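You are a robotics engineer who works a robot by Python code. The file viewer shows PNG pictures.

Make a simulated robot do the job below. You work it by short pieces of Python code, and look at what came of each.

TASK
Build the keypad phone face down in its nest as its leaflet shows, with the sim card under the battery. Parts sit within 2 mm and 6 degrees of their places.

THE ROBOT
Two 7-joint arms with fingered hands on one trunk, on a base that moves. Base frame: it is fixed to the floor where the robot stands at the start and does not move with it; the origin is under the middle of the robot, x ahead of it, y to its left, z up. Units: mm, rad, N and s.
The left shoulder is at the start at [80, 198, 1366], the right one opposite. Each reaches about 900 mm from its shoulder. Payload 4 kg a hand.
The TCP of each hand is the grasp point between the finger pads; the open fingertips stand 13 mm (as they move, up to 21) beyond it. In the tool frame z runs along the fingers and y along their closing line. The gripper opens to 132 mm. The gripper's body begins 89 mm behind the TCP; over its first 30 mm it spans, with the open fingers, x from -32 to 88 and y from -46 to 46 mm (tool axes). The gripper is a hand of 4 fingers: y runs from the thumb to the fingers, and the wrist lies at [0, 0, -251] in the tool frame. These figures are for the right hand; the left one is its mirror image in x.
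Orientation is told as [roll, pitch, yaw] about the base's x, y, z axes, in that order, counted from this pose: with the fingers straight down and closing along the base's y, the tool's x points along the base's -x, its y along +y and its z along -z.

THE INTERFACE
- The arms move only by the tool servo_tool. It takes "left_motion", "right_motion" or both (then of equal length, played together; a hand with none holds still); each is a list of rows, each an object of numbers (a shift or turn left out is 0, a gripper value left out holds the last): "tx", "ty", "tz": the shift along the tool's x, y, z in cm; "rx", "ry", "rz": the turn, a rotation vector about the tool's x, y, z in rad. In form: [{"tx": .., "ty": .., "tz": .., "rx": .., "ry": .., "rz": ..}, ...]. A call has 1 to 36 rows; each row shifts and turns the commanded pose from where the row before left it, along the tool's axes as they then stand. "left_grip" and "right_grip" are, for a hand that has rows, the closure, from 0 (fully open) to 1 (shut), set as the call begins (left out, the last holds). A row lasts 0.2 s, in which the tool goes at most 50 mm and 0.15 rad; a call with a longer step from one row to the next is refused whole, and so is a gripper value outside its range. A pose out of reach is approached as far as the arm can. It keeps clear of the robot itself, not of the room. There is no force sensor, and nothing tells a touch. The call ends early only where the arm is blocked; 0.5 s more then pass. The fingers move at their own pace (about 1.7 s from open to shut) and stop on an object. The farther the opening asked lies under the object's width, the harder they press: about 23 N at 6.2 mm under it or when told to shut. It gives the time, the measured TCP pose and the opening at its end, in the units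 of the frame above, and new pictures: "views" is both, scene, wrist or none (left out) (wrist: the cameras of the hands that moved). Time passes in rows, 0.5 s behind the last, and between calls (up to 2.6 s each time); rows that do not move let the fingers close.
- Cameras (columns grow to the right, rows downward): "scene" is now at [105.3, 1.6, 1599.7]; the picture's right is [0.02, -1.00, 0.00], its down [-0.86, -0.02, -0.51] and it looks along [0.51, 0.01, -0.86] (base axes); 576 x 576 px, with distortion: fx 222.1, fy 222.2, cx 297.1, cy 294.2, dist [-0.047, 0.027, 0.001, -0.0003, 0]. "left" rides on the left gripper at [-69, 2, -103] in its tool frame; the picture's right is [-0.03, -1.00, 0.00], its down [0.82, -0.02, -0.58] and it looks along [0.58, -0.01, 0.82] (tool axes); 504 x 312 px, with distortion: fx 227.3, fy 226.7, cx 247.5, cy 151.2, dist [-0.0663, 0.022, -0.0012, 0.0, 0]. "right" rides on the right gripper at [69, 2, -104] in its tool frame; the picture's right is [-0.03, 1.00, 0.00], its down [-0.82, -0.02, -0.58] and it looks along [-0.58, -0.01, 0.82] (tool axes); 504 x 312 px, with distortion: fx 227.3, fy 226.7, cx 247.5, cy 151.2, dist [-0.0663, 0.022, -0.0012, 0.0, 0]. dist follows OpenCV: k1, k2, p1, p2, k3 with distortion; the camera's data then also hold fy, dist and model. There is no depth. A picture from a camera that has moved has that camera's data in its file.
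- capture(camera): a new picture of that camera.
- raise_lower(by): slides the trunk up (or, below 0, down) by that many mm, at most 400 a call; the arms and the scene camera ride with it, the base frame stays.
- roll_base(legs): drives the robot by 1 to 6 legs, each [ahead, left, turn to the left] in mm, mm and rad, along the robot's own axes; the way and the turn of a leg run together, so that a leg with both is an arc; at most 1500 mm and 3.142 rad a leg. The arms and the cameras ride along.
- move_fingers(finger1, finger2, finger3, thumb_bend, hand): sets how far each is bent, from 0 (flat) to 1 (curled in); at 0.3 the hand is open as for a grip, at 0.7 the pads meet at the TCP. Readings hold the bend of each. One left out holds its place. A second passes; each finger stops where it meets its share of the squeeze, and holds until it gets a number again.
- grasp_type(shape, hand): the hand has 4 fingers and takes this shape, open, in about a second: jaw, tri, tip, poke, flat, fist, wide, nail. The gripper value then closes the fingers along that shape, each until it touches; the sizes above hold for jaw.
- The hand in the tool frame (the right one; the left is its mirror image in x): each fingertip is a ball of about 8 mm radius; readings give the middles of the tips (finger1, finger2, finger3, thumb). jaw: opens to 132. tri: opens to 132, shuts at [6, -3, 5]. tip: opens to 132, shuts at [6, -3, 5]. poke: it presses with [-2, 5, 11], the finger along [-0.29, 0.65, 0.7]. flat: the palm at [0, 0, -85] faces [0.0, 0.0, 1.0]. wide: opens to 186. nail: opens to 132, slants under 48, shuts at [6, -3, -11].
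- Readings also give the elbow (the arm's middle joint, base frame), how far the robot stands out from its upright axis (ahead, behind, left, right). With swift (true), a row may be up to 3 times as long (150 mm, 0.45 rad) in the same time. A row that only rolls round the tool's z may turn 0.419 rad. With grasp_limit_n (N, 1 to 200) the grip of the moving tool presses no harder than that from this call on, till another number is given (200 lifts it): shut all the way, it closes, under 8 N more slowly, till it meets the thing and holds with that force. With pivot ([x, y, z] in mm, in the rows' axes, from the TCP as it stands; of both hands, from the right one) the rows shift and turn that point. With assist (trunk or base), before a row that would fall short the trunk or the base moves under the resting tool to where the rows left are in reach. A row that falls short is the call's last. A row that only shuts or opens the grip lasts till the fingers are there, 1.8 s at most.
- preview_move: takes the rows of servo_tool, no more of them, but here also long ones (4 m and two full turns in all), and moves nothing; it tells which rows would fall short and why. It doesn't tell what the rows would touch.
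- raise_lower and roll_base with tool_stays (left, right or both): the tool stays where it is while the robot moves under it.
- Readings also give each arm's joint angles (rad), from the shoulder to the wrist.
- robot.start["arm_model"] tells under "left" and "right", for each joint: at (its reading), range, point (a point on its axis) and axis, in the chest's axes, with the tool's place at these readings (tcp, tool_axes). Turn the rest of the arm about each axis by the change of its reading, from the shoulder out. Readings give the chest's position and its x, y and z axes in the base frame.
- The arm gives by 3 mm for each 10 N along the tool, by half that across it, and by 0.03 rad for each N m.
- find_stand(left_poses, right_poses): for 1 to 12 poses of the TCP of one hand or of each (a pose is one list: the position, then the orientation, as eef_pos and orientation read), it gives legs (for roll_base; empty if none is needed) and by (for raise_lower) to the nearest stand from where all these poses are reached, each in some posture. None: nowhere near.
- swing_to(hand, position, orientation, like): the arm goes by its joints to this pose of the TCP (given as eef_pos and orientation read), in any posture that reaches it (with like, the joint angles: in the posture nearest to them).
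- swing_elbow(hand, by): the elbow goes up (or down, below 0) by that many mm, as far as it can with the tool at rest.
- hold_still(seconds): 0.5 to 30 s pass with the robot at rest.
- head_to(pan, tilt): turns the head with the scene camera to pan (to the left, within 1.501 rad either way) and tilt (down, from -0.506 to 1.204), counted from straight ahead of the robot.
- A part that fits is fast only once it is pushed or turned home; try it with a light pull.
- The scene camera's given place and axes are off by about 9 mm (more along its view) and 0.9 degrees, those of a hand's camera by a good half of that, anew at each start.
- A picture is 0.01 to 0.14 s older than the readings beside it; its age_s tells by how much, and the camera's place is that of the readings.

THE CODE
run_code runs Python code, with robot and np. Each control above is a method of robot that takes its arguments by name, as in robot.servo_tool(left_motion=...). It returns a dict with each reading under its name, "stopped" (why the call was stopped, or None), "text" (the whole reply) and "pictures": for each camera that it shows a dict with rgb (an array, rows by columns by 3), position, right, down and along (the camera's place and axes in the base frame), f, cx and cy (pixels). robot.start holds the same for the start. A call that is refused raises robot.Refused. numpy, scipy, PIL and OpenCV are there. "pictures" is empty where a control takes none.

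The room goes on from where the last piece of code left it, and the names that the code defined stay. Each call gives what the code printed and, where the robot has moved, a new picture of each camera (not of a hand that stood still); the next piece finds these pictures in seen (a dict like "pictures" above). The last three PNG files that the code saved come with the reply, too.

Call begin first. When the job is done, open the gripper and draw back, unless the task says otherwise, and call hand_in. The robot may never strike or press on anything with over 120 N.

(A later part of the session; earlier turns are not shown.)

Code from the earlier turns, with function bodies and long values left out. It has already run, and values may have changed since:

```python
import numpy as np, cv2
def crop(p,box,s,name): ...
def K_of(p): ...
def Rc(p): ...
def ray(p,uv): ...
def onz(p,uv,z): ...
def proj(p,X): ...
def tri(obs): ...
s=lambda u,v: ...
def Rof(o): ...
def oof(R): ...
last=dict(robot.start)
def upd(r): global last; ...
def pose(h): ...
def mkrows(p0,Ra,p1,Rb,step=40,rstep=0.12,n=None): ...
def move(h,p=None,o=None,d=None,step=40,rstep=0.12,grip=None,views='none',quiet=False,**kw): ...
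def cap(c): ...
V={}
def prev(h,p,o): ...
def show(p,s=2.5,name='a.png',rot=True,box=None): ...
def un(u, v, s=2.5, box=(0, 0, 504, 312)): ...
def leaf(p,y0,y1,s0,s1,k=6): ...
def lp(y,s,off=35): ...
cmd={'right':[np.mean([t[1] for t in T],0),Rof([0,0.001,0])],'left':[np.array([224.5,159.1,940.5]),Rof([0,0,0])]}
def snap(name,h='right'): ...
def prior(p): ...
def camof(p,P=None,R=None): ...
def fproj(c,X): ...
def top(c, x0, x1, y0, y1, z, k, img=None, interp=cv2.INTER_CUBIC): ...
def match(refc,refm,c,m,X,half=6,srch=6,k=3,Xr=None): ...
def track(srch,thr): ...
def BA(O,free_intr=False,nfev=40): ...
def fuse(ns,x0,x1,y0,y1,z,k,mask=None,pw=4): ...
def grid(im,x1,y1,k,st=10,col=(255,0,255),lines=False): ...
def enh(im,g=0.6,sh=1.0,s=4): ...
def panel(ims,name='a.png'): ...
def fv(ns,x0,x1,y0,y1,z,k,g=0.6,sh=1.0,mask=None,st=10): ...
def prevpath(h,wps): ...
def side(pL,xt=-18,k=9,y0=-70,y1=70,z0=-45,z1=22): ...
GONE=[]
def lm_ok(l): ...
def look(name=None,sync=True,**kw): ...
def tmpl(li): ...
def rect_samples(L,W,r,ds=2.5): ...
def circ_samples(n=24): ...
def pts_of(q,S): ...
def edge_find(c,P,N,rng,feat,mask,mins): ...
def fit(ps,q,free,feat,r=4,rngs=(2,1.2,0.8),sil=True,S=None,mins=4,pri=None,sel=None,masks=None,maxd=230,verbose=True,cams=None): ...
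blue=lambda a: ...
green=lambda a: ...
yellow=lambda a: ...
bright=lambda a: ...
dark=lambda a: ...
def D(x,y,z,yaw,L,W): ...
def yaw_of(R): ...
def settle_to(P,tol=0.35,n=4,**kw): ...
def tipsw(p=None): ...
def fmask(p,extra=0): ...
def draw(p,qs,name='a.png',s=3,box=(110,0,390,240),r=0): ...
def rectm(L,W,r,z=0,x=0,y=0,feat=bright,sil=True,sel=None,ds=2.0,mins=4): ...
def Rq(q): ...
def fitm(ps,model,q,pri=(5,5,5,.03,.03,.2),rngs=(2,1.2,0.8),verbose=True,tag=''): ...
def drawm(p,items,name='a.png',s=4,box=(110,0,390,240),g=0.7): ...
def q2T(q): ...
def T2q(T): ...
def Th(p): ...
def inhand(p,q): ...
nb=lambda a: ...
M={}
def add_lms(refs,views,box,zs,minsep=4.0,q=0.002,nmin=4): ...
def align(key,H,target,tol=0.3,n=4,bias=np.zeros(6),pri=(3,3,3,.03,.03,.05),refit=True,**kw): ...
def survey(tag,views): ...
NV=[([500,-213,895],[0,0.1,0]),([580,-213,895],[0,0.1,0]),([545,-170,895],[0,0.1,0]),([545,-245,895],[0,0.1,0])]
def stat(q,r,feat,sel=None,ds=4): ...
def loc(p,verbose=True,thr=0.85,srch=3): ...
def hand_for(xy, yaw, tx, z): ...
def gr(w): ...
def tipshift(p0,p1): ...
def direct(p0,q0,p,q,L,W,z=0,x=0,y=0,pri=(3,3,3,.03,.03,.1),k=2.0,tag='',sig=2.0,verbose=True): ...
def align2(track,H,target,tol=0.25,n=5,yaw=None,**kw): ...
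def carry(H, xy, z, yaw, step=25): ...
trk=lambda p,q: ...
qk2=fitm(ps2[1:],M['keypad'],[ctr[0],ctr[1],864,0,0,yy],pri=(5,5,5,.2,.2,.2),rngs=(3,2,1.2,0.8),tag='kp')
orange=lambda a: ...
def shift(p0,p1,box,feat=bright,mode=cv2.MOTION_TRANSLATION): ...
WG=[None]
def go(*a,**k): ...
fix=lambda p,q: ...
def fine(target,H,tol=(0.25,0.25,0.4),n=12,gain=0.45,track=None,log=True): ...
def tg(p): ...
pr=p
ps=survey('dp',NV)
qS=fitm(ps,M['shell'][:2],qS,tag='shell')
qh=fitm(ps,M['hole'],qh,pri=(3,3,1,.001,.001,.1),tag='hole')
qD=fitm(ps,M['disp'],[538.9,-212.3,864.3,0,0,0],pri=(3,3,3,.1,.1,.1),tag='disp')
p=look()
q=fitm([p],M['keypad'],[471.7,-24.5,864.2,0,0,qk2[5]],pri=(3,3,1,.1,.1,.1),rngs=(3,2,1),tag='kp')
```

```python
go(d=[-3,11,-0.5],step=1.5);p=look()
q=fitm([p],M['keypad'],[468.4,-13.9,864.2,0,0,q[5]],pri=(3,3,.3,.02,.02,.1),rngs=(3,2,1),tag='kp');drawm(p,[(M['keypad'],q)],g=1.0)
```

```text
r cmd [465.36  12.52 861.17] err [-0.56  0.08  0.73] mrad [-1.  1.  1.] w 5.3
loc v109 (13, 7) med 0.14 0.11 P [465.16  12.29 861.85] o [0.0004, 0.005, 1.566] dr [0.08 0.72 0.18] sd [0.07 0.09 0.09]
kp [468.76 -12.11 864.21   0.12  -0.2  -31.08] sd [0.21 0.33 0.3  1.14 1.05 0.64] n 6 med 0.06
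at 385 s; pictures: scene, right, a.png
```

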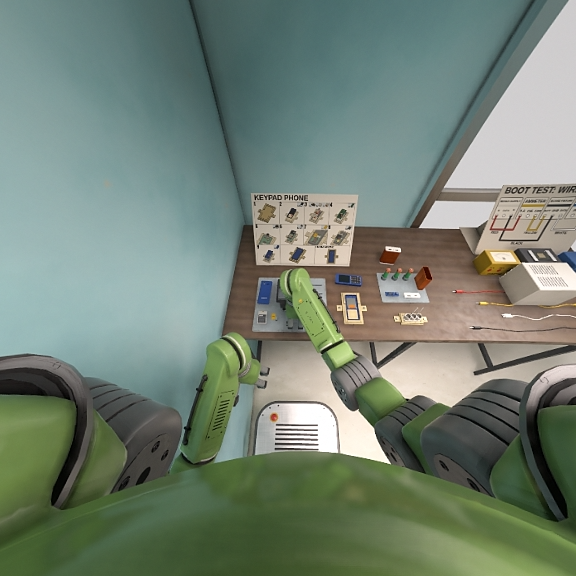

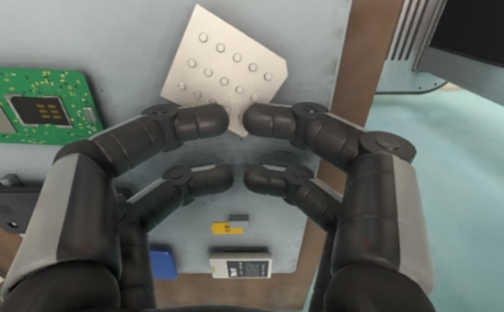

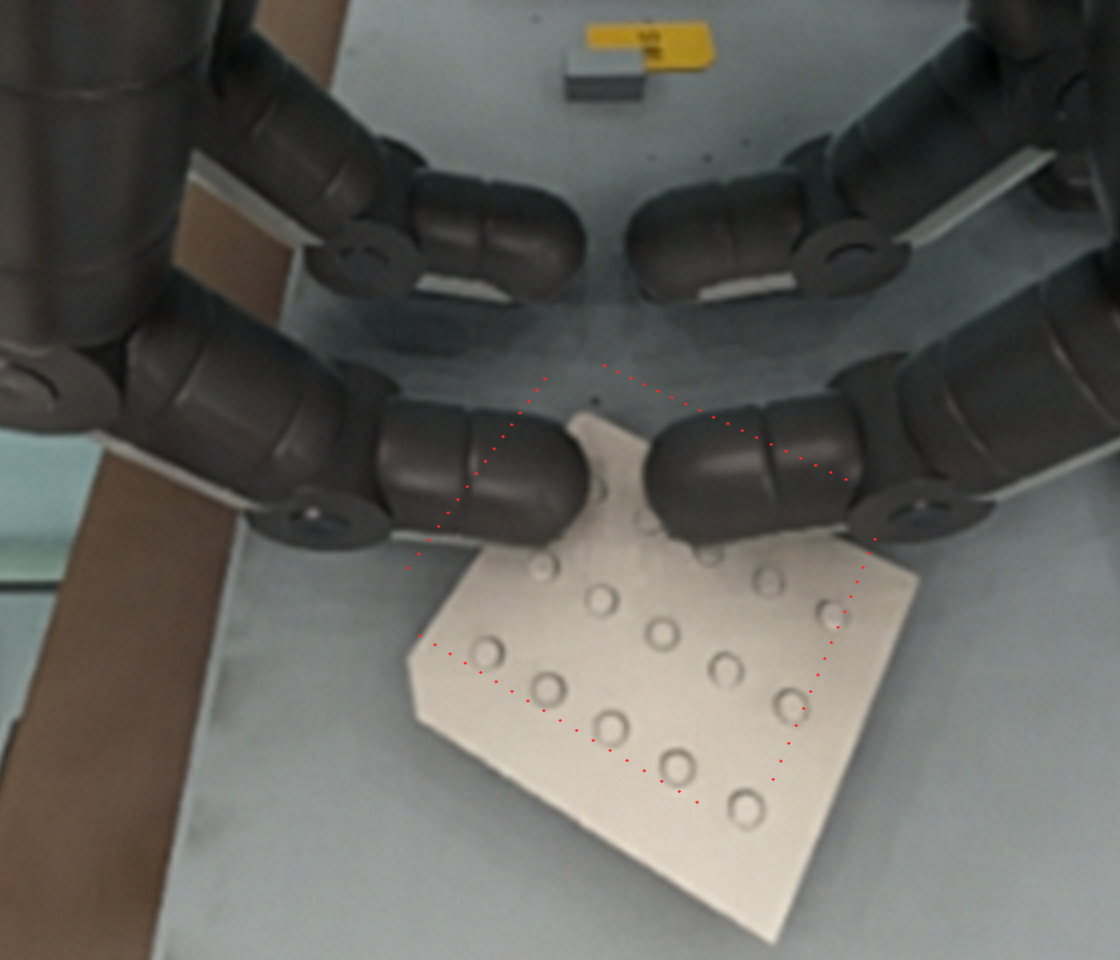

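```python
M['keypad2']=[rectm(47.12,43.54,6,feat=bright,sil=False)]
q=fitm([p],M['keypad2'],[470.8,-22.5,864.15,0,0,q[5]],pri=(3,3,.1,.005,.005,.1),rngs=(3,2,1),tag='kp');drawm(p,[(M['keypad'],q)],g=1.0)
fitm([V['v108']],M['keypad2'],[471.4,-24.8,864.15,0,0,q[5]],pri=(3,3,.1,.005,.005,.1),rngs=(3,2,1),tag='before')
```

```text
kp [470.16 -22.05 864.12   0.01  -0.01 -31.46] sd [0.03 0.03 0.07 0.21 0.26 0.1 ] n 42 med 0.01
before [471.63 -24.45 864.14   0.15   0.02 -31.29] sd [0.03 0.03 0.09 0.19 0.26 0.11] n 40 med 0.02
at 385 s; pictures: a.png
```

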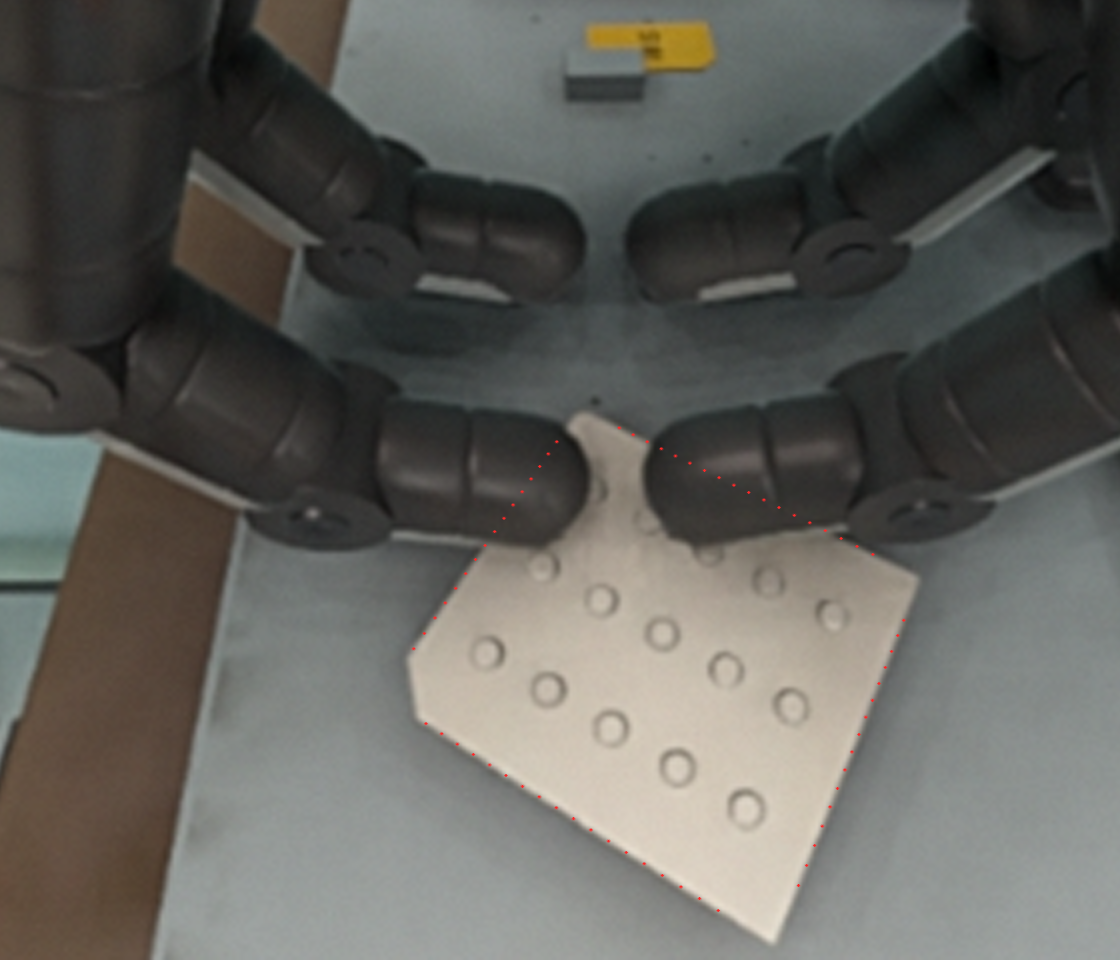

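```python
for i in range(3):
    go(d=[0,0,4],step=2,quiet=True);p=look(verbose=False);q=fitm([p],M['keypad2'],q,pri=(3,3,.5,.1,.1,.1),rngs=(3,2,1),tag='free')
    go([467,2,865.8],quiet=True);look(verbose=False);go([467,2,860.9],step=1.5,quiet=True)
    p=look(verbose=False);go(d=[0,12,-0.6],step=1.5,quiet=True);p=look(verbose=False)
    q=fitm([p],M['keypad2'],np.r_[q[0],q[1]+2.5,864.14,0,0,q[5]],pri=(3,3,.1,.005,.005,.1),rngs=(4,3,2,1),tag='pressed')
    if q[1]>-17: break
go(d=[0,0,15],step=3,quiet=True);p=look(verbose=False);q=fitm([p],M['keypad2'],q,pri=(3,3,.5,.1,.1,.1),rngs=(3,2,1),tag='free');drawm(p,[(M['keypad'],q)],g=1.0)
```

```text
free [470.14 -22.07 864.11   0.16   0.05 -31.44] sd [0.14 0.04 0.12 1.08 1.89 0.21] n 43 med 0.01
pressed [470.7  -18.57 864.12   0.04  -0.02 -31.24] sd [0.03 0.03 0.08 0.22 0.26 0.1 ] n 41 med 0.02
free [470.68 -18.53 863.99   0.16  -0.12 -31.19] sd [0.09 0.05 0.24 0.4  1.22 0.14] n 42 med 0.02
pressed [471.09 -15.64 864.13   0.06  -0.02 -31.18] sd [0.03 0.03 0.08 0.2  0.26 0.11] n 40 med 0.02
free [470.19 -15.1  864.18   0.02  -0.38 -31.37] sd [0.05 0.04 0.16 0.42 0.75 0.15] n 42 med 0.02
at 401 s; pictures: scene, right, a.png
```

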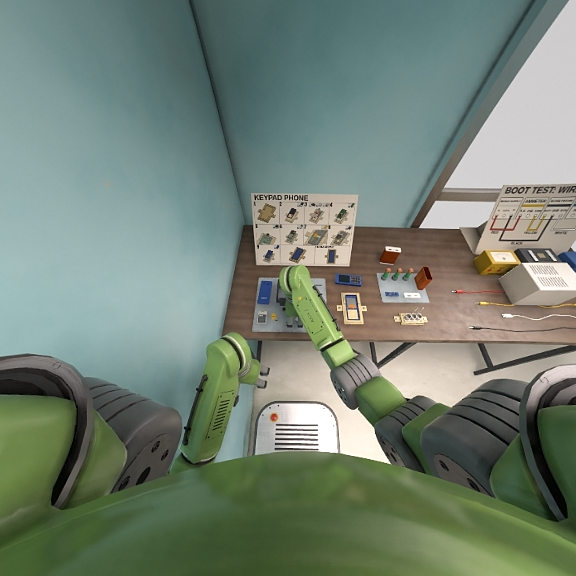

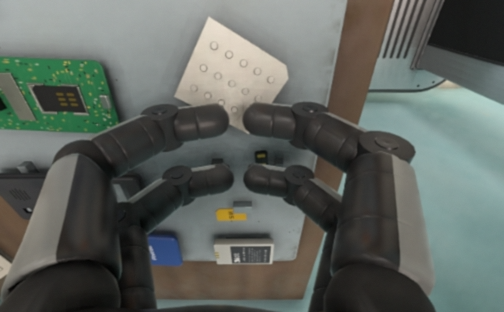

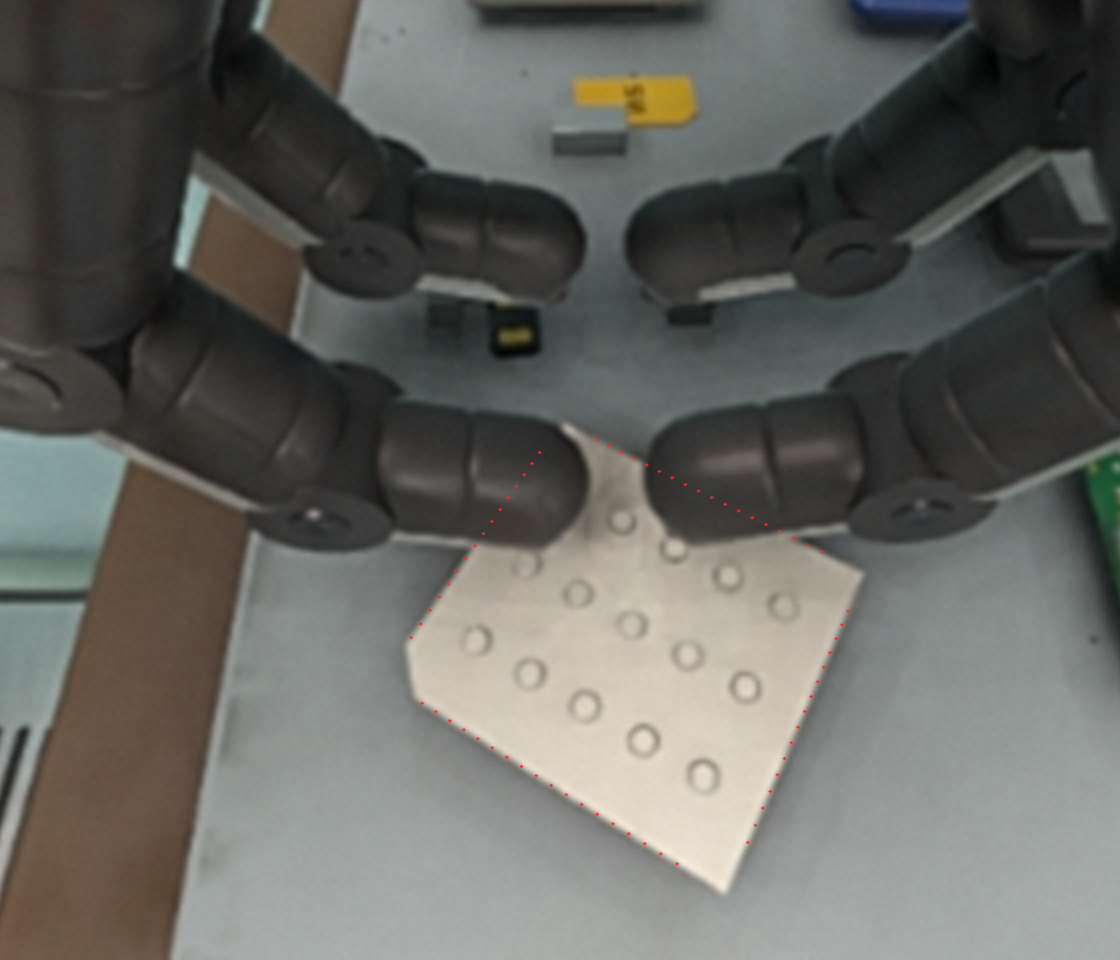

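```python
qk=np.r_[q[:2],864.14,0,0,q[5]];yk=qk[5];Pk=hand_for(qk[:2],yk,1.3,0)
go(d=[0,0,8],grip=gr(42));go([Pk[0],Pk[1],882],[0,0,yk]);p=look()
go([Pk[0],Pk[1],868],step=8);p=settle_to([Pk[0],Pk[1],868],tol=0.5)
qk=fitm([p],M['keypad2'],qk,pri=(3,3,.01,.001,.001,.1),tag='kp');Pk=hand_for(qk[:2],yk,1.3,0)
go([Pk[0],Pk[1],859.5],step=3);p,_,_=fine([Pk[0],Pk[1],859.5],np.diag([-1.,1,-1,1]),tol=(0.6,0.5,0.3));pk1=p
qk=fitm([p],M['keypad2'],qk,pri=(3,3,.01,.001,.001,.1),tag='kp');print(inhand(p,qk)[:3,3],last['right_width'])
kb=(218,112,262,170)
r=go(grip=1.0,grasp_limit_n=3);r=go(pad=3,quiet=True);p=look();pkc=p;print(r['right_width'],r['right_fingertips'],shift(pk1,p,kb))
r=go(d=[0,0,3.8],step=2);p=look();print(shift(pk1,p,kb),tipshift(pkc,p).round(2).tolist())
for i in range(3):
    r=upd(robot.hold_still(seconds=2));p=snap('t');print(r['clock'],r['right_width'],shift(pk1,p,kb),tipshift(pkc,p).round(2).tolist())
p=look();drawm(p,[],g=1.0)
```

```text
r cmd [467.68  13.86 882.16] err [ 0.22  1.34 -0.86] mrad [1. 0. 1.] w 41.7
r cmd [471.3  -15.78 882.  ] err [-1.3   1.18  0.1 ] mrad [1. 0. 0.] w 42.5
loc v119 (22, 15) med 0.25 0.03 P [471.66 -16.15 882.43] o [0.0014, 0.0006, -0.5468] dr [ 1.24 -0.85  0.42] sd [0.07 0.08 0.09]
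r cmd [471.3  -15.78 868.  ] err [1.1  1.08 0.  ] mrad [-0.  1. -0.] w 42.5
at [470.92 -15.58 868.27] o [0.0013, 0.0009, -0.546] n (23, 13) w 42.5 it 2
kp [470.07 -15.17 864.14  -0.    -0.1  -31.62] sd [0.03 0.03 0.01 0.06 0.05 0.11] n 60 med 0.06
r cmd [471.18 -15.84 859.5 ] err [0.22 0.34 0.7 ] mrad [-0.  0. -1.] w 42.5
0 err [-0.21  0.15 -0.15]  42.5
part [471.39 -16.   859.65] [  0.08   0.07 -31.27] hand [471.39 -16.   859.65] nlm (25, 14)
kp [469.99 -15.08 864.15  -0.    -0.22 -31.58] sd [0.03 0.03 0.01 0.06 0.05 0.14] n 51 med 0.06
[ 1.68  0.07 -4.49] 42.5
r cmd [471.39 -16.   859.65] err [0.01 0.3  0.55] mrad [-1. -2. -1.] w 36.6
loc v124 (22, 12) med 0.24 0.03 P [471.49 -15.73 860.51] o [0.0013, -0.0014, -0.5466] dr [-0.16  0.04  0.18] sd [0.06 0.07 0.08]
36.6 [[18.2, 25.9, -10.7], [-17.6, 25.6, -11.2], [-18.1, -25.9, -11.5], [18.5, -26.4, -11.3]] [-0.13 -0.78  0.96]
r cmd [471.49 -15.73 864.31] err [-1.69  0.83  0.19] mrad [ 1.  2. -0.] w 36.8
loc v125 (24, 12) med 0.26 0.06 P [470.95 -15.77 863.49] o [0.0013, -0.0001, -0.5463] dr [ 0.58 -0.26 -0.6 ] sd [0.06 0.07 0.08]
[-0.24 -1.03  0.95] [[-0.29, -0.08], [-0.15, -0.19], [0.09, -0.01], [-0.1, 0.11]]
417.5 36.8 [-0.08 -0.99  0.95] [[-0.35, -0.08], [-0.17, -0.23], [0.11, 0.04], [-0.26, 0.5]]
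419.5 36.8 [-0.22 -1.08  0.96] [[-0.36, -0.13], [-0.2, -0.22], [0.1, 0.02], [-0.2, 0.24]]
421.5 36.9 [-0.37 -0.94  0.95] [[-0.42, 0.09], [-0.15, 0.38], [-0.06, 0.01], [-0.29, 0.17]]
loc v126 (23, 12) med 0.30 0.04 P [470.93 -15.78 863.46] o [0.0013, -0.0002, -0.5463] dr [ 0.56 -0.27 -0.58] sd [0.06 0.07 0.08]
at 422 s; pictures: scene, right, a.png
```

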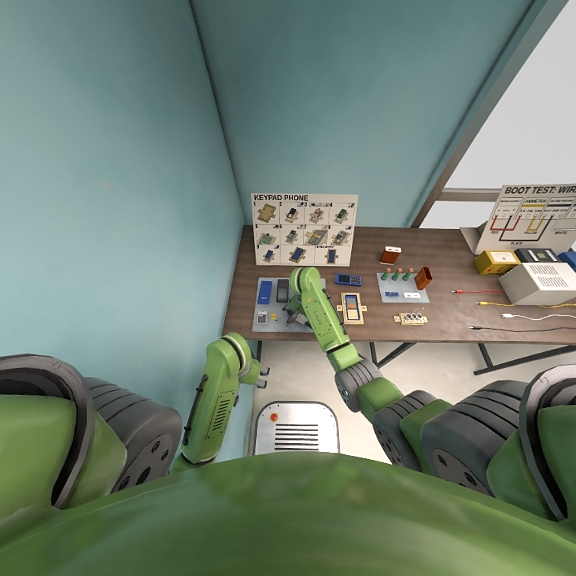

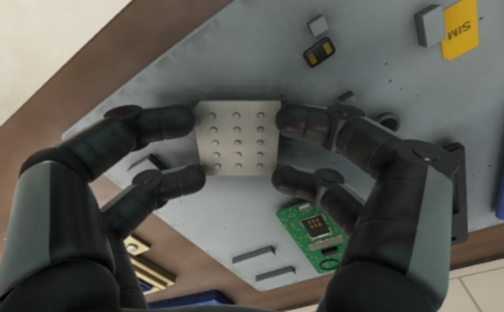

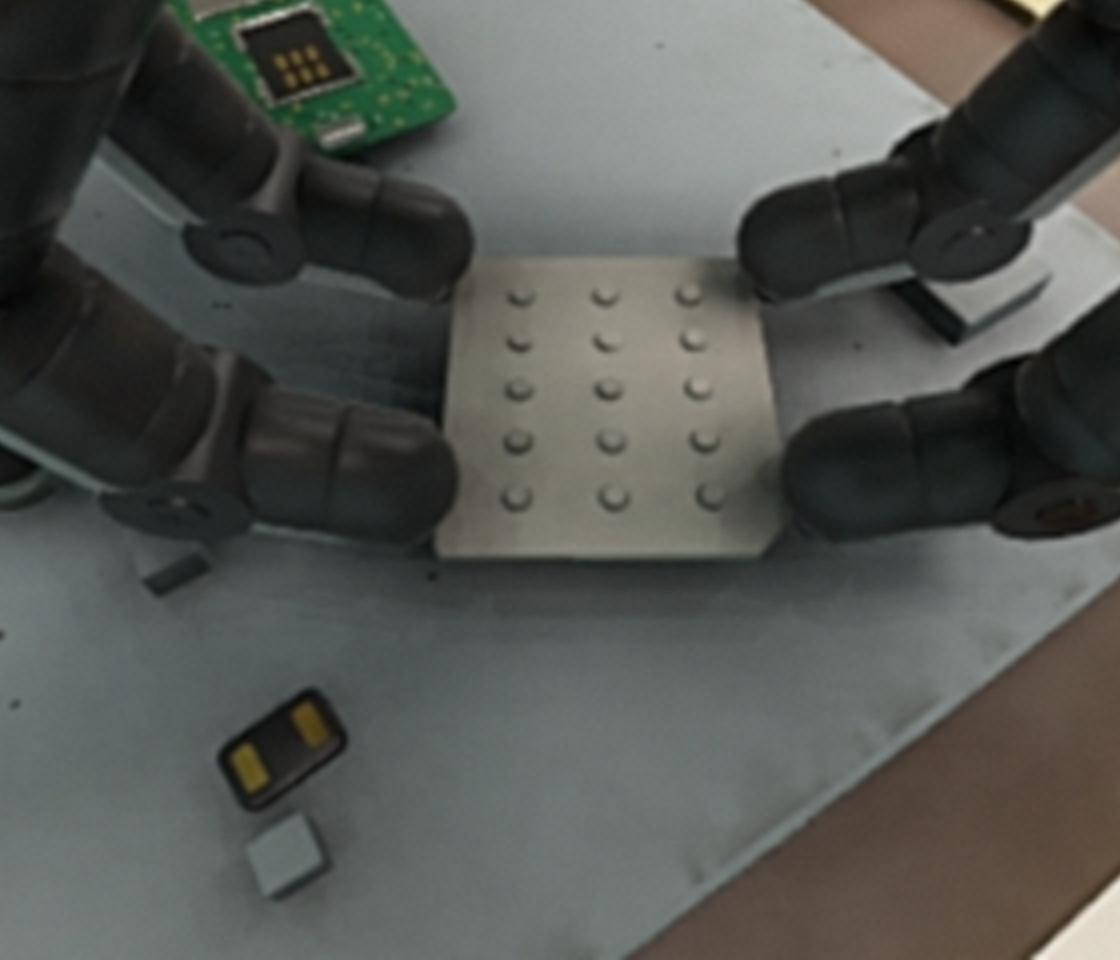

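```python
WG[0]=36.8
qc=fitm([pkc],M['keypad2'],qk,pri=(3,3,.01,.001,.001,.1),tag='closed');Hc=inhand(pkc,qc);print(Hc[:3,3])
q=fitm([p],M['keypad2'],T2q(Th(p)@Hc),pri=(.1,3,1,.01,.01,.1),tag='lifted');H=inhand(p,q);print(H[:3,3])
go(d=[0,0,10],step=2.5)
P,R=cmd['right'];Rt=Rof([0,0,0.002-(q[5]-yaw_of(R))]);Pt=np.array([489.7,-212.45,877])-Rt@H[:3,3]
go(Pt,Rt,step=10,rstep=0.04);p=look();print(shift(pk1,p,kb))
q=T2q(Th(p)@H);print(q[:3],np.degrees(q[3:]));drawm(p,[(M['keypad'],q),(M['disp'],qD)],g=1.0)
```

```text
closed [470.17 -15.02 864.15  -0.    -0.26 -31.66] sd [0.03 0.04 0.01 0.06 0.05 0.17] n 43 med 0.04
[ 1.49 -0.08 -3.64]
lifted [469.59 -15.19 866.76  -0.09  -0.94 -31.9 ] sd [0.07 0.07 0.14 0.41 0.16 0.25] n 42 med 0.06
[ 1.46 -0.19 -3.3 ]
r cmd [470.93 -15.78 873.46] err [-0.43  0.28 -0.56] mrad [ 0.  1. -1.] w 36.9
r cmd [ 491.15 -212.25  873.7 ] err [-0.15  0.65 -1.4 ] mrad [ 1. -2. -6.] w 36.9
loc v127 (13, 43) med 0.37 0.06 P [ 490.83 -211.24  872.36] o [0.0016, -0.0003, 0.0081] dr [ 0.22  0.51 -0.2 ] sd [0.09 0.04 0.09]
[nan nan nan]
[ 489.38 -211.45  875.66] [-0.07 -0.95 -0.14]
at 429 s; pictures: scene, right, a.png
```

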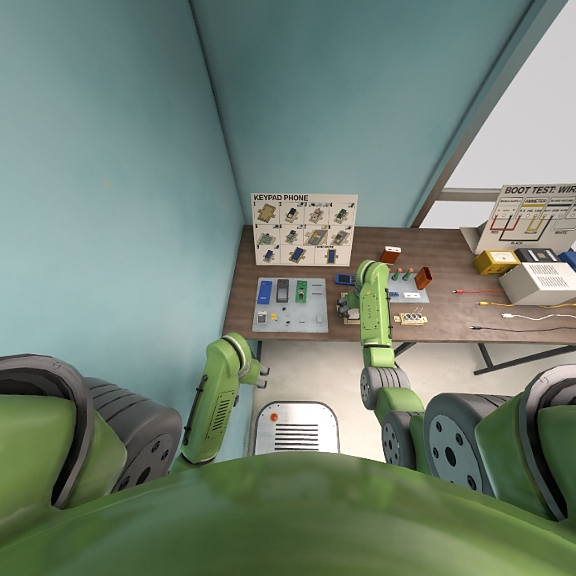

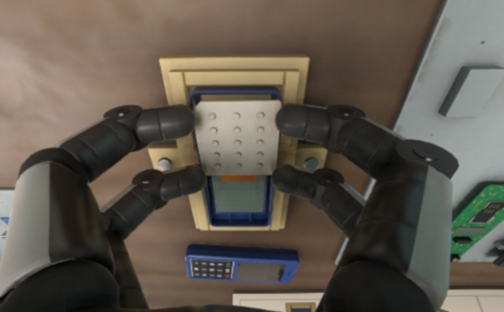

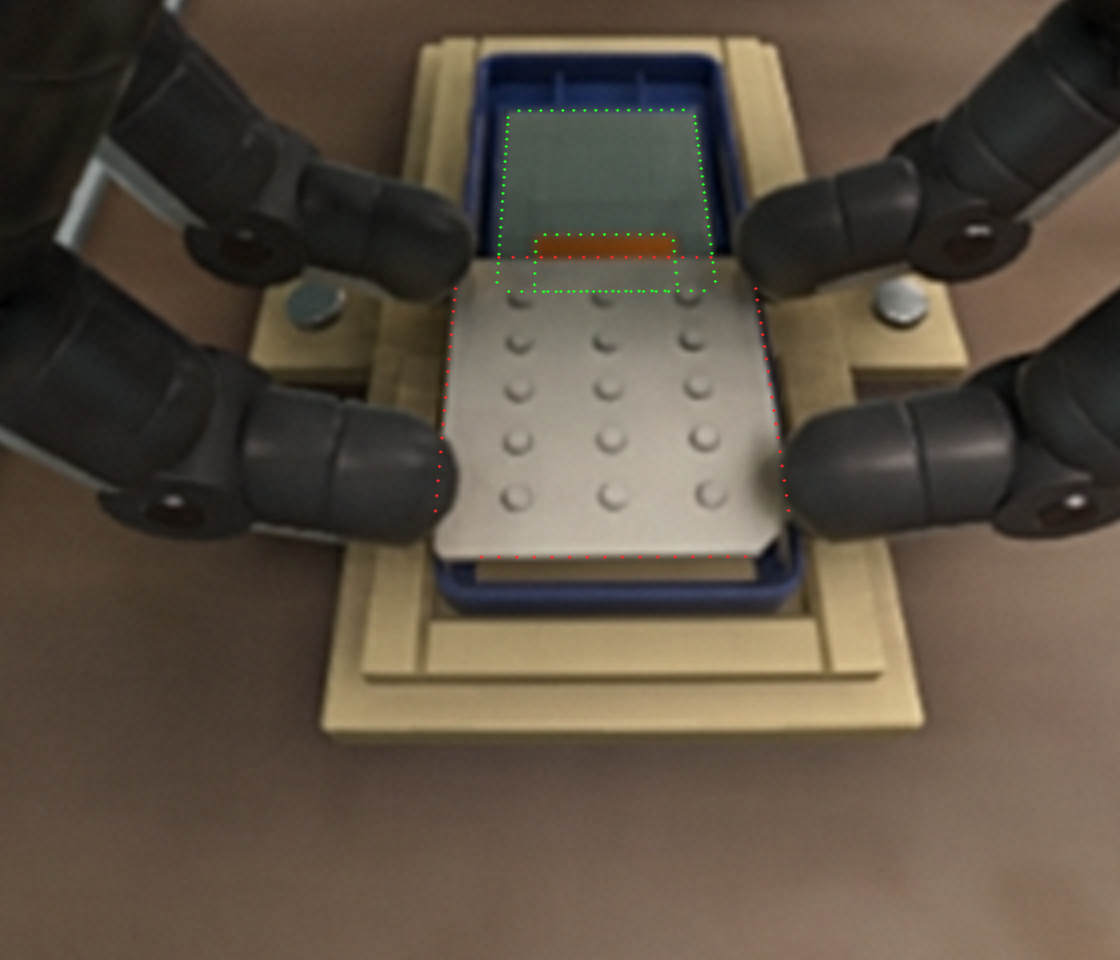

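```python
Md=[rectm(45.6,35.6,2,feat=bright,sel=lambda S:S[:,0]>-0.3)]
fitm(ps,Md,qD,pri=(3,3,.01,.001,.001,.01),tag='disp ref');fitm([p],Md,qD,pri=(3,3,.01,.001,.001,.01),tag='disp now')
q=fitm([p],M['keypad2'],q,pri=(.1,3,1,.01,.01,.1),tag='kp');print(inhand(p,q)[:3,3])
p,q,H=fine([489.9,-212.45,871],H,tol=(0.6,0.6,0.8),n=4)
p,q,H=fine([489.9,-212.45,868.3],H,tol=(0.35,0.3,0.4),n=12)
fitm([p],Md,qD,pri=(3,3,.01,.001,.001,.01),tag='disp now');q2=fitm([p],M['keypad2'],q,pri=(.1,3,1,.01,.01,.1),tag='kp');drawm(p,[(M['keypad'],q),(Md,qD)],g=1.0)
```

```text
disp ref [ 539.27 -212.37  863.73   -0.61    0.54   -0.15] sd [0.03 0.03 0.01 0.06 0.06 0.1 ] n 141 med 0.12
disp now [ 538.85 -212.53  863.73   -0.6     0.5    -0.33] sd [0.06 0.06 0.01 0.06 0.06 0.2 ] n 41 med 0.09
kp [ 489.4  -211.5   875.65    0.02    0.02    0.8 ] sd [0.07 0.07 0.13 0.38 0.14 0.26] n 45 med 0.04
[ 1.43 -0.24 -3.29]
0 err [ 0.52 -1.   -4.66]  36.9
1 err [-0.09 -0.12 -0.54] cmd [ 0.24 -0.45 -3.96] got [ 0.61 -0.88 -4.11] 36.9
part [ 489.99 -212.33  871.54] [-0.1  -1.02 -0.16] hand [ 491.45 -212.13  868.24] nlm (14, 42)
0 err [-0.09 -0.13 -3.25]  36.9
1 err [-0.01 -0.01 -0.54] cmd [ 0.    0.   -2.76] got [-0.08 -0.12 -2.72] 37.1
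2 err [-0.02 -0.01 -0.52] cmd [ 0.    0.   -0.24] got [ 0.01  0.   -0.01] 37.1
3 err [-0.01 -0.02 -0.54] cmd [ 0.    0.   -0.24] got [-0.    0.01  0.01] 37.1
4 err [-0.01 -0.02 -0.53] cmd [ 0.    0.   -0.24] got [ 0.   -0.   -0.01] 37.1
5 err [-0.05  0.01  0.17] cmd [ 0.    0.   -0.24] got [ 0.03 -0.03 -0.7 ] 37.1
part [ 489.95 -212.46  868.13] [-0.1  -1.01 -0.14] hand [ 491.41 -212.26  864.83] nlm (13, 43)
disp now [ 539.27 -212.64  863.73   -0.62    0.5     0.02] sd [0.06 0.05 0.01 0.06 0.06 0.22] n 34 med 0.10
kp [ 489.79 -212.47  868.72    0.14   -0.16    0.74] sd [0.08 0.07 0.14 0.4  0.15 0.26] n 44 med 0.07
at 435 s; pictures: scene, right, a.png
```

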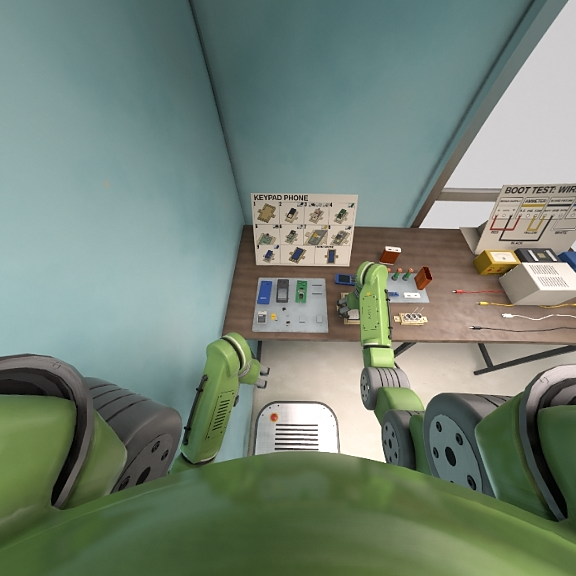

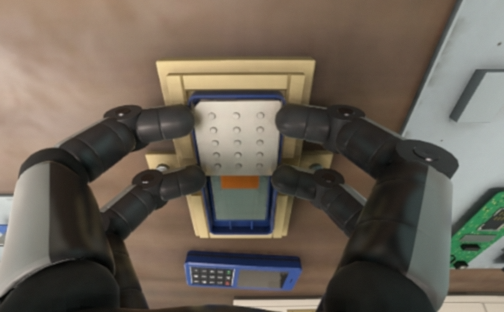

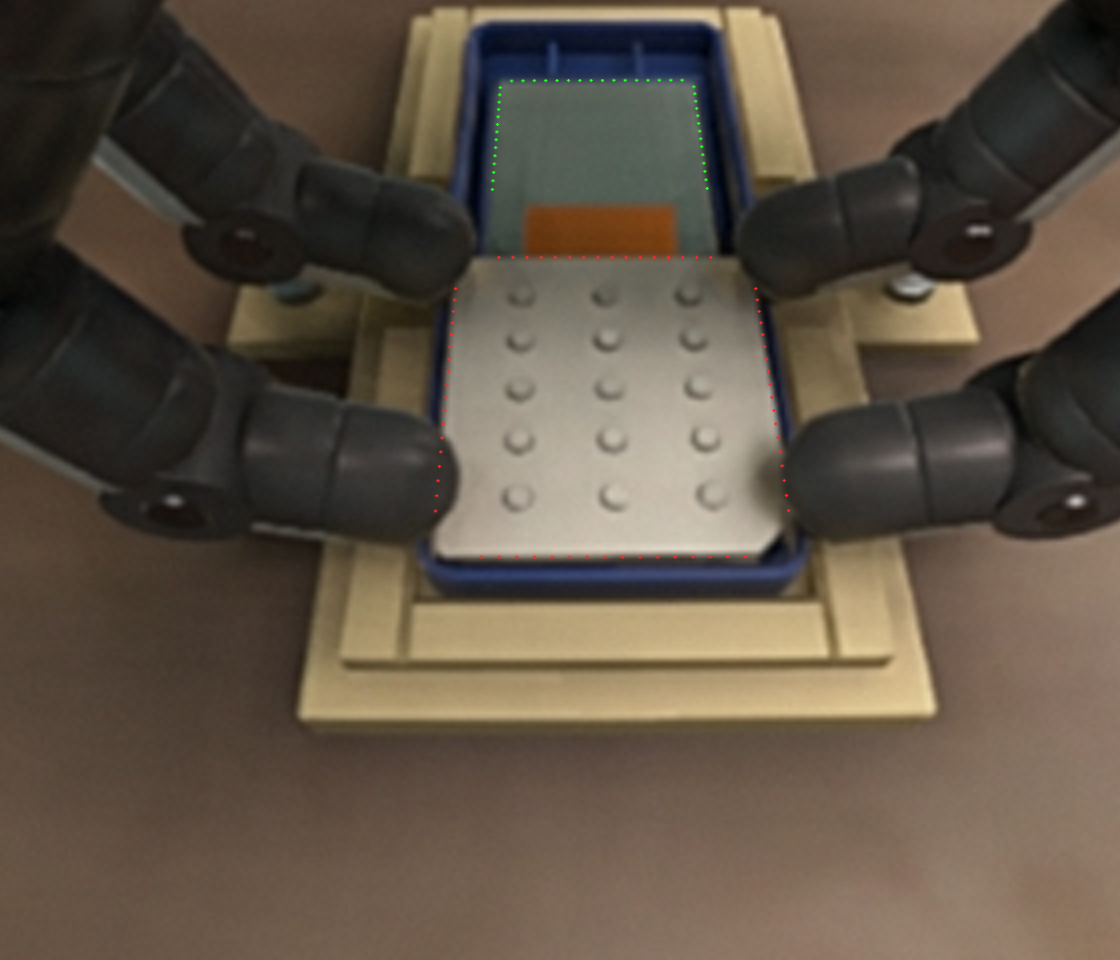

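```python
WG[0]=None
go(grip=gr(42));pr=look()
go(d=[0,0,28],step=8);upd(robot.grasp_type(shape='wide',hand='right'))
ps=survey('kp',[([490,-213,895],[0,0.1,0]),([560,-213,895],[0,0.1,0]),([520,-165,895],[0,0.1,0]),([520,-250,895],[0,0.1,0])])
qD=fitm(ps,M['disp'],qD,pri=(3,3,3,.1,.1,.1),tag='disp')
qK=fitm(ps,M['keypad2'],[489.9,-212.45,862.6,0,0,0],pri=(3,3,3,.1,.1,.1),rngs=(3,2,1),tag='keypad')
panel([fv([p['name'] for p in ps],455,585,-245,-181,z,8,0.7) for z in (862.5,866.4)],'a.png');drawm(pr,[],name='b.png')
```

```text
r cmd [ 491.41 -212.26  864.83] err [-0.61  0.46 -0.43] mrad [-0. -1. -1.] w 42.3
loc v136 (14, 43) med 0.55 0.07 P [ 491.41 -212.26  864.81] o [0.0012, -0.0012, 0.0081] dr [ 0.05 -0.27  0.42] sd [0.09 0.04 0.09]
r cmd [ 491.41 -212.26  892.81] err [-1.01  0.16 -0.61] mrad [-0. -1. -1.] w 42.1
loc kp0 (37, 102) med 0.35 0.07 P [ 490.58 -212.62  894.67] o [0.0012, 0.1004, 0.0068] dr [ 0.09 -0.02  0.31] sd [0.07 0.05 0.09]
loc kp1 (52, 82) med 0.32 0.04 P [ 559.98 -212.76  894.8 ] o [0.0022, 0.0991, 0.0068] dr [0.21 0.24 0.4 ] sd [0.05 0.05 0.07]
loc kp2 (50, 76) med 0.27 0.06 P [ 519.4  -164.69  895.74] o [0.001, 0.0987, 0.0065] dr [-0.53 -0.35  0.41] sd [0.07 0.06 0.11]
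loc kp3 (43, 100) med 0.28 0.04 P [ 519.47 -249.44  895.01] o [0.0014, 0.0985, 0.007] dr [ 0.64 -0.22 -0.12] sd [0.07 0.05 0.09]
disp [ 539.14 -212.4   863.65   -0.33    0.29   -0.32] sd [0.03 0.02 0.05 0.18 0.1  0.07] n 285 med 0.11
keypad [ 489.77 -212.61  862.42    0.08   -0.37    0.6 ] sd [0.02 0.02 0.05 0.15 0.15 0.06] n 235 med 0.05
at 445 s; pictures: scene, right, a.png, b.png
```

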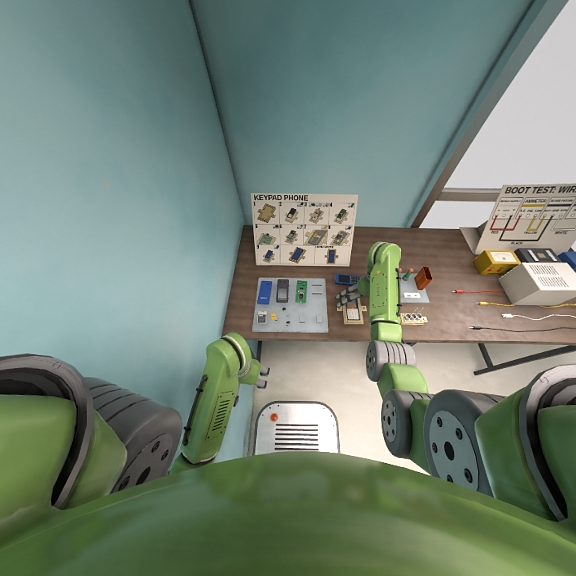

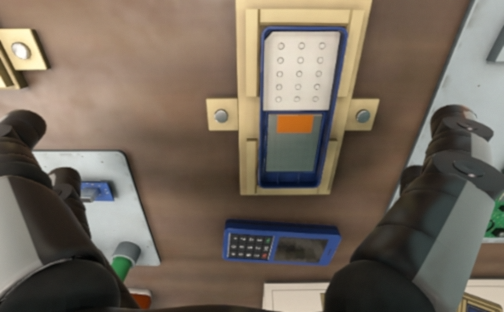

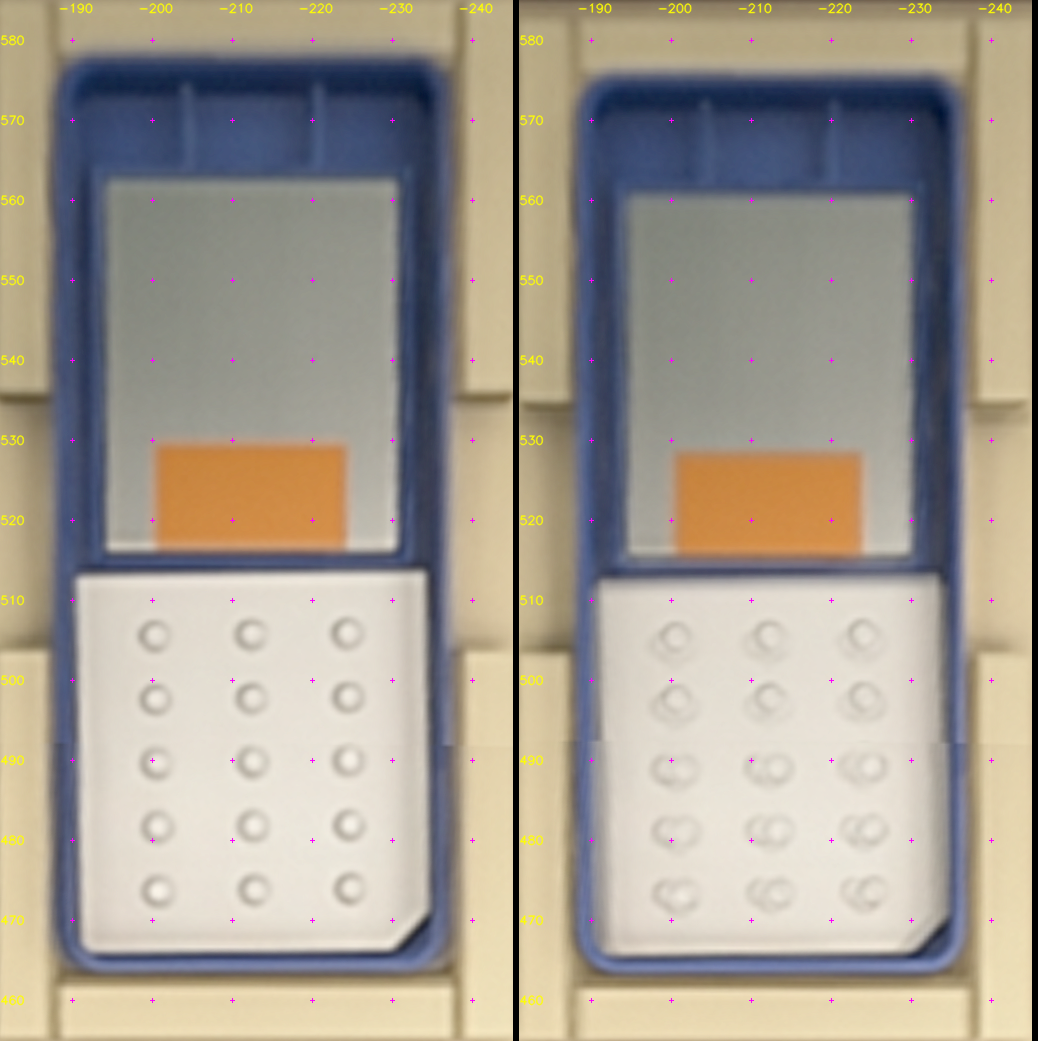

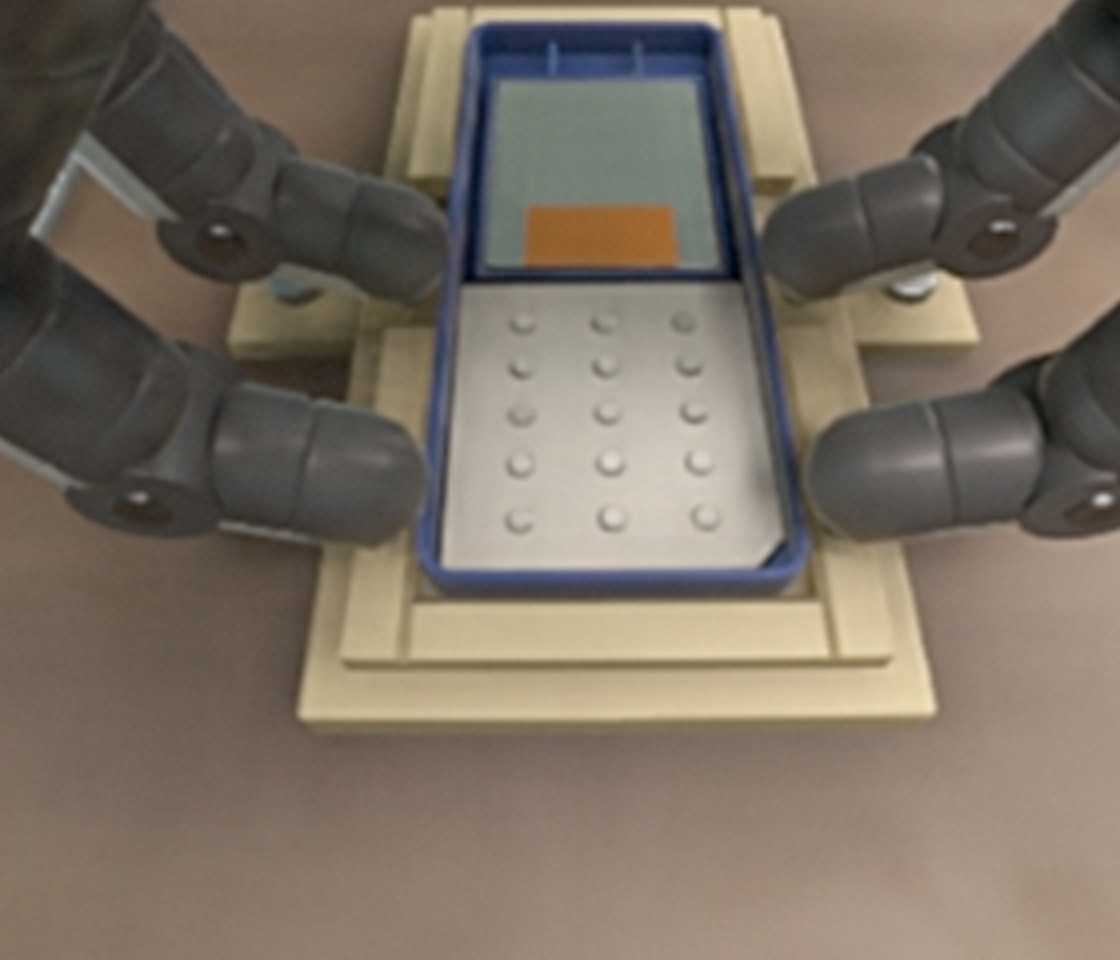

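```python
ID=np.diag([-1.,1,-1,1])
go([480,-60,905],[0,0,0.05]);upd(robot.grasp_type(shape='nail',hand='right'))
ye=np.radians(5.9);Pe=hand_for((453.4,40.9),ye,-18.3,0)
go([Pe[0],Pe[1],880],[0,0,ye],grip=gr(13),grasp_limit_n=200);go(pad=3,quiet=True);p=look()
go([Pe[0],Pe[1],862],step=10);p,_,_=fine([Pe[0],Pe[1],862],ID,tol=(0.5,0.5,1));pe0=p
M['ear']=[rectm(8.78,13.76,2.5,feat=dark,ds=1.2)];qe=np.array([453.4,40.88,856.5,0,0,ye])
fitm([p],M['ear'],qe,pri=(3,3,.01,.001,.001,.1),tag='ear')
go(d=[0,0,-7],step=2);p,_,_=fine([Pe[0],Pe[1],854.5],ID,tol=(0.45,0.5,0.6));print(tipshift(pe0,p).round(2).tolist())
drawm(p,[(M['ear'],qe)],s=8,box=(180,90,300,210),g=0.6)
```

```text
r cmd [480. -60. 905.] err [-0.4 -0.6  0.7] mrad [ 4. -5.  7.] w 184.7
r cmd [435.2   39.02 880.  ] err [-1.7   0.08 -0.6 ] mrad [0. 0. 6.] w 19.3
loc v141 (15, 4) med 0.19 0.05 P [433.89  38.82 880.41] o [-0.0005, -0.0006, 0.1096] dr [-0.08  0.06  0.96] sd [0.22 0.12 0.14]
r cmd [435.2   39.02 862.  ] err [-0.1   0.48  0.  ] mrad [ 0.  1. -1.] w 13.7
0 err [ 0.14  0.08 -0.43]  13.7
part [435.06  38.94 862.43] [ 0.01 -0.01  6.29] hand [435.06  38.94 862.43] nlm (9, 2)
ear [453.48  40.87 856.5    0.    -0.     5.97] sd [0.06 0.06 0.01 0.06 0.06 0.99] n 16 med 0.09
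r cmd [435.06  38.94 855.43] err [-0.06  1.96 -0.03] mrad [-0.  0. -1.] w 13.7
0 err [ 0.4  -0.48 -0.97]  13.7
1 err [-0.22  0.36 -0.49] cmd [ 0.18 -0.22 -0.44] got [ 0.63 -0.84 -0.48] 13.7
part [435.42  38.66 854.99] [ 0.04 -0.04  6.33] hand [435.42  38.66 854.99] nlm (3, 2)
[[0.01, -0.01], [-0.01, 0.2], [-0.05, -0.05], [-0.02, 0.01]]
at 456 s; pictures: scene, right, a.png
```

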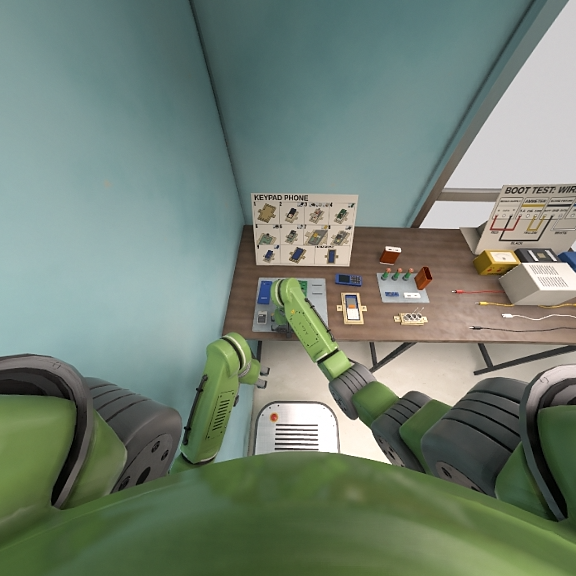

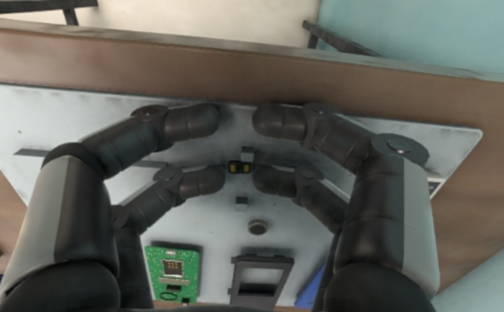

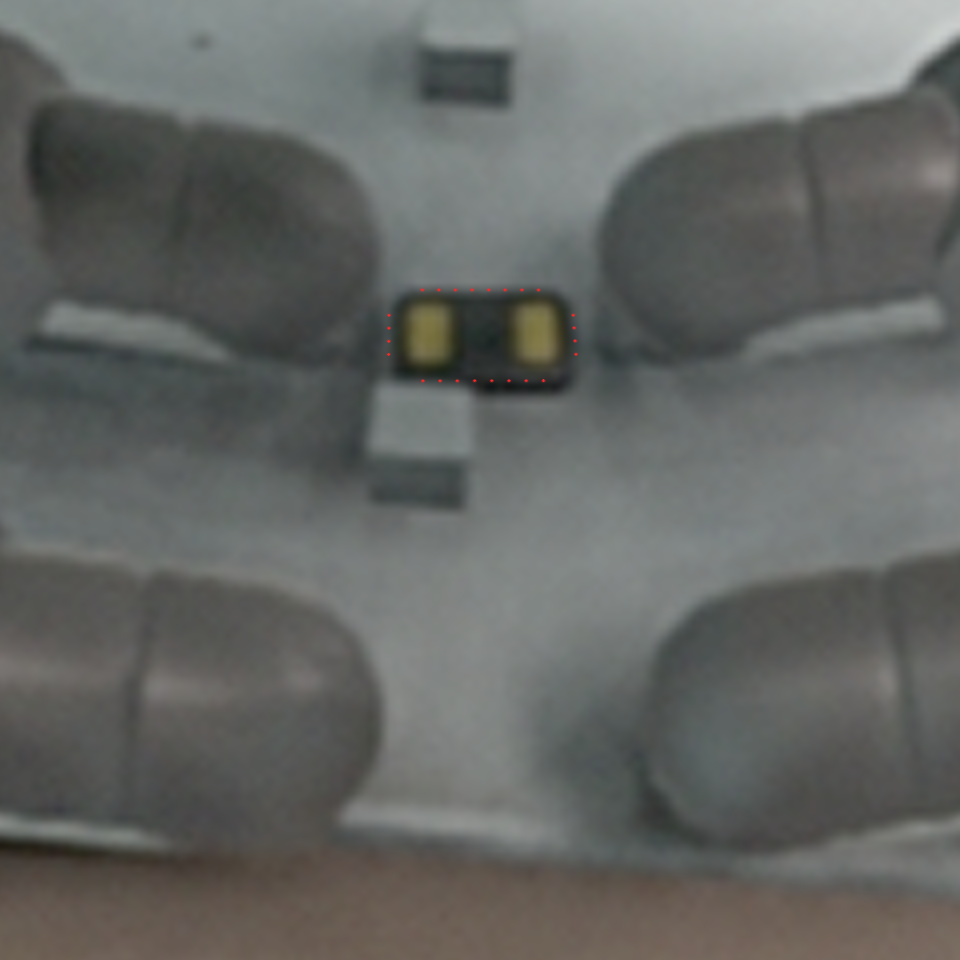

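```python
go(d=[0,0,-2.7],step=1);p=look();print(tipshift(pe0,p).round(2).tolist());pe1=p
eb=(228,160,252,174)
GONE.append((446,462,30,52,850))
r=go(grip=1.0,grasp_limit_n=3);r=go(pad=3,quiet=True);p=look();pec=p;print(r['right_width'],r['right_fingertips'],shift(pe1,p,(232,161,248,173)))
i1=drawm(p,[],None,s=8,box=(200,100,280,200),g=0.6)
r=go(d=[0,0,4],step=1.5);p=look();print(r['right_fingertips'],shift(pe1,p,(232,161,248,173)))
panel([i1,drawm(p,[],None,s=8,box=(200,100,280,200),g=0.6)])
```

```text
r cmd [435.42  38.66 852.29] err [-0.32  0.44 -0.19] mrad [-1.  1. -2.] w 13.7
loc v145 (2, 2) med 0.43 0.01 P [435.01  39.01 852.47] o [0.0004, -0.0003, 0.1092] dr [ 0.26 -0.19  0.53] sd [0.3  0.21 0.21]
[[0.01, -0.03], [-0.1, 0.21], [0.03, 0.22], [-0.01, 0.0]]
r cmd [435.01  39.01 852.47] err [ 0.09  0.09 -0.37] mrad [-0.  0. -0.] w 2.0
loc v146 (1, 2) med 0.33 0.02 P [435.19  39.25 852.33] o [0.0004, -0.0003, 0.1091] dr [0.43 0.05 0.44] sd [0.43 0.25 0.23]
2.0 [[17.8, 7.8, -11.7], [-17.6, 11.8, -10.4], [-17.8, -12.3, -10.9], [18.1, -7.3, -10.9]] [-0.01  0.2   0.99]
r cmd [435.19  39.25 856.33] err [-0.29  0.25 -0.03] mrad [-0.  0. -0.] w 2.0
loc v147 (2, 2) med 0.17 0.03 P [435.63  39.37 856.41] o [-0.0001, 0.0005, 0.1103] dr [ 0.37 -0.09  0.5 ] sd [0.21 0.16 0.12]
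[[17.8, 7.8, -11.7], [-17.6, 11.8, -10.4], [-17.8, -12.3, -10.9], [18.1, -7.3, -10.9]] [-0.32 -3.53  0.78]
at 462 s; pictures: scene, right, a.png
```

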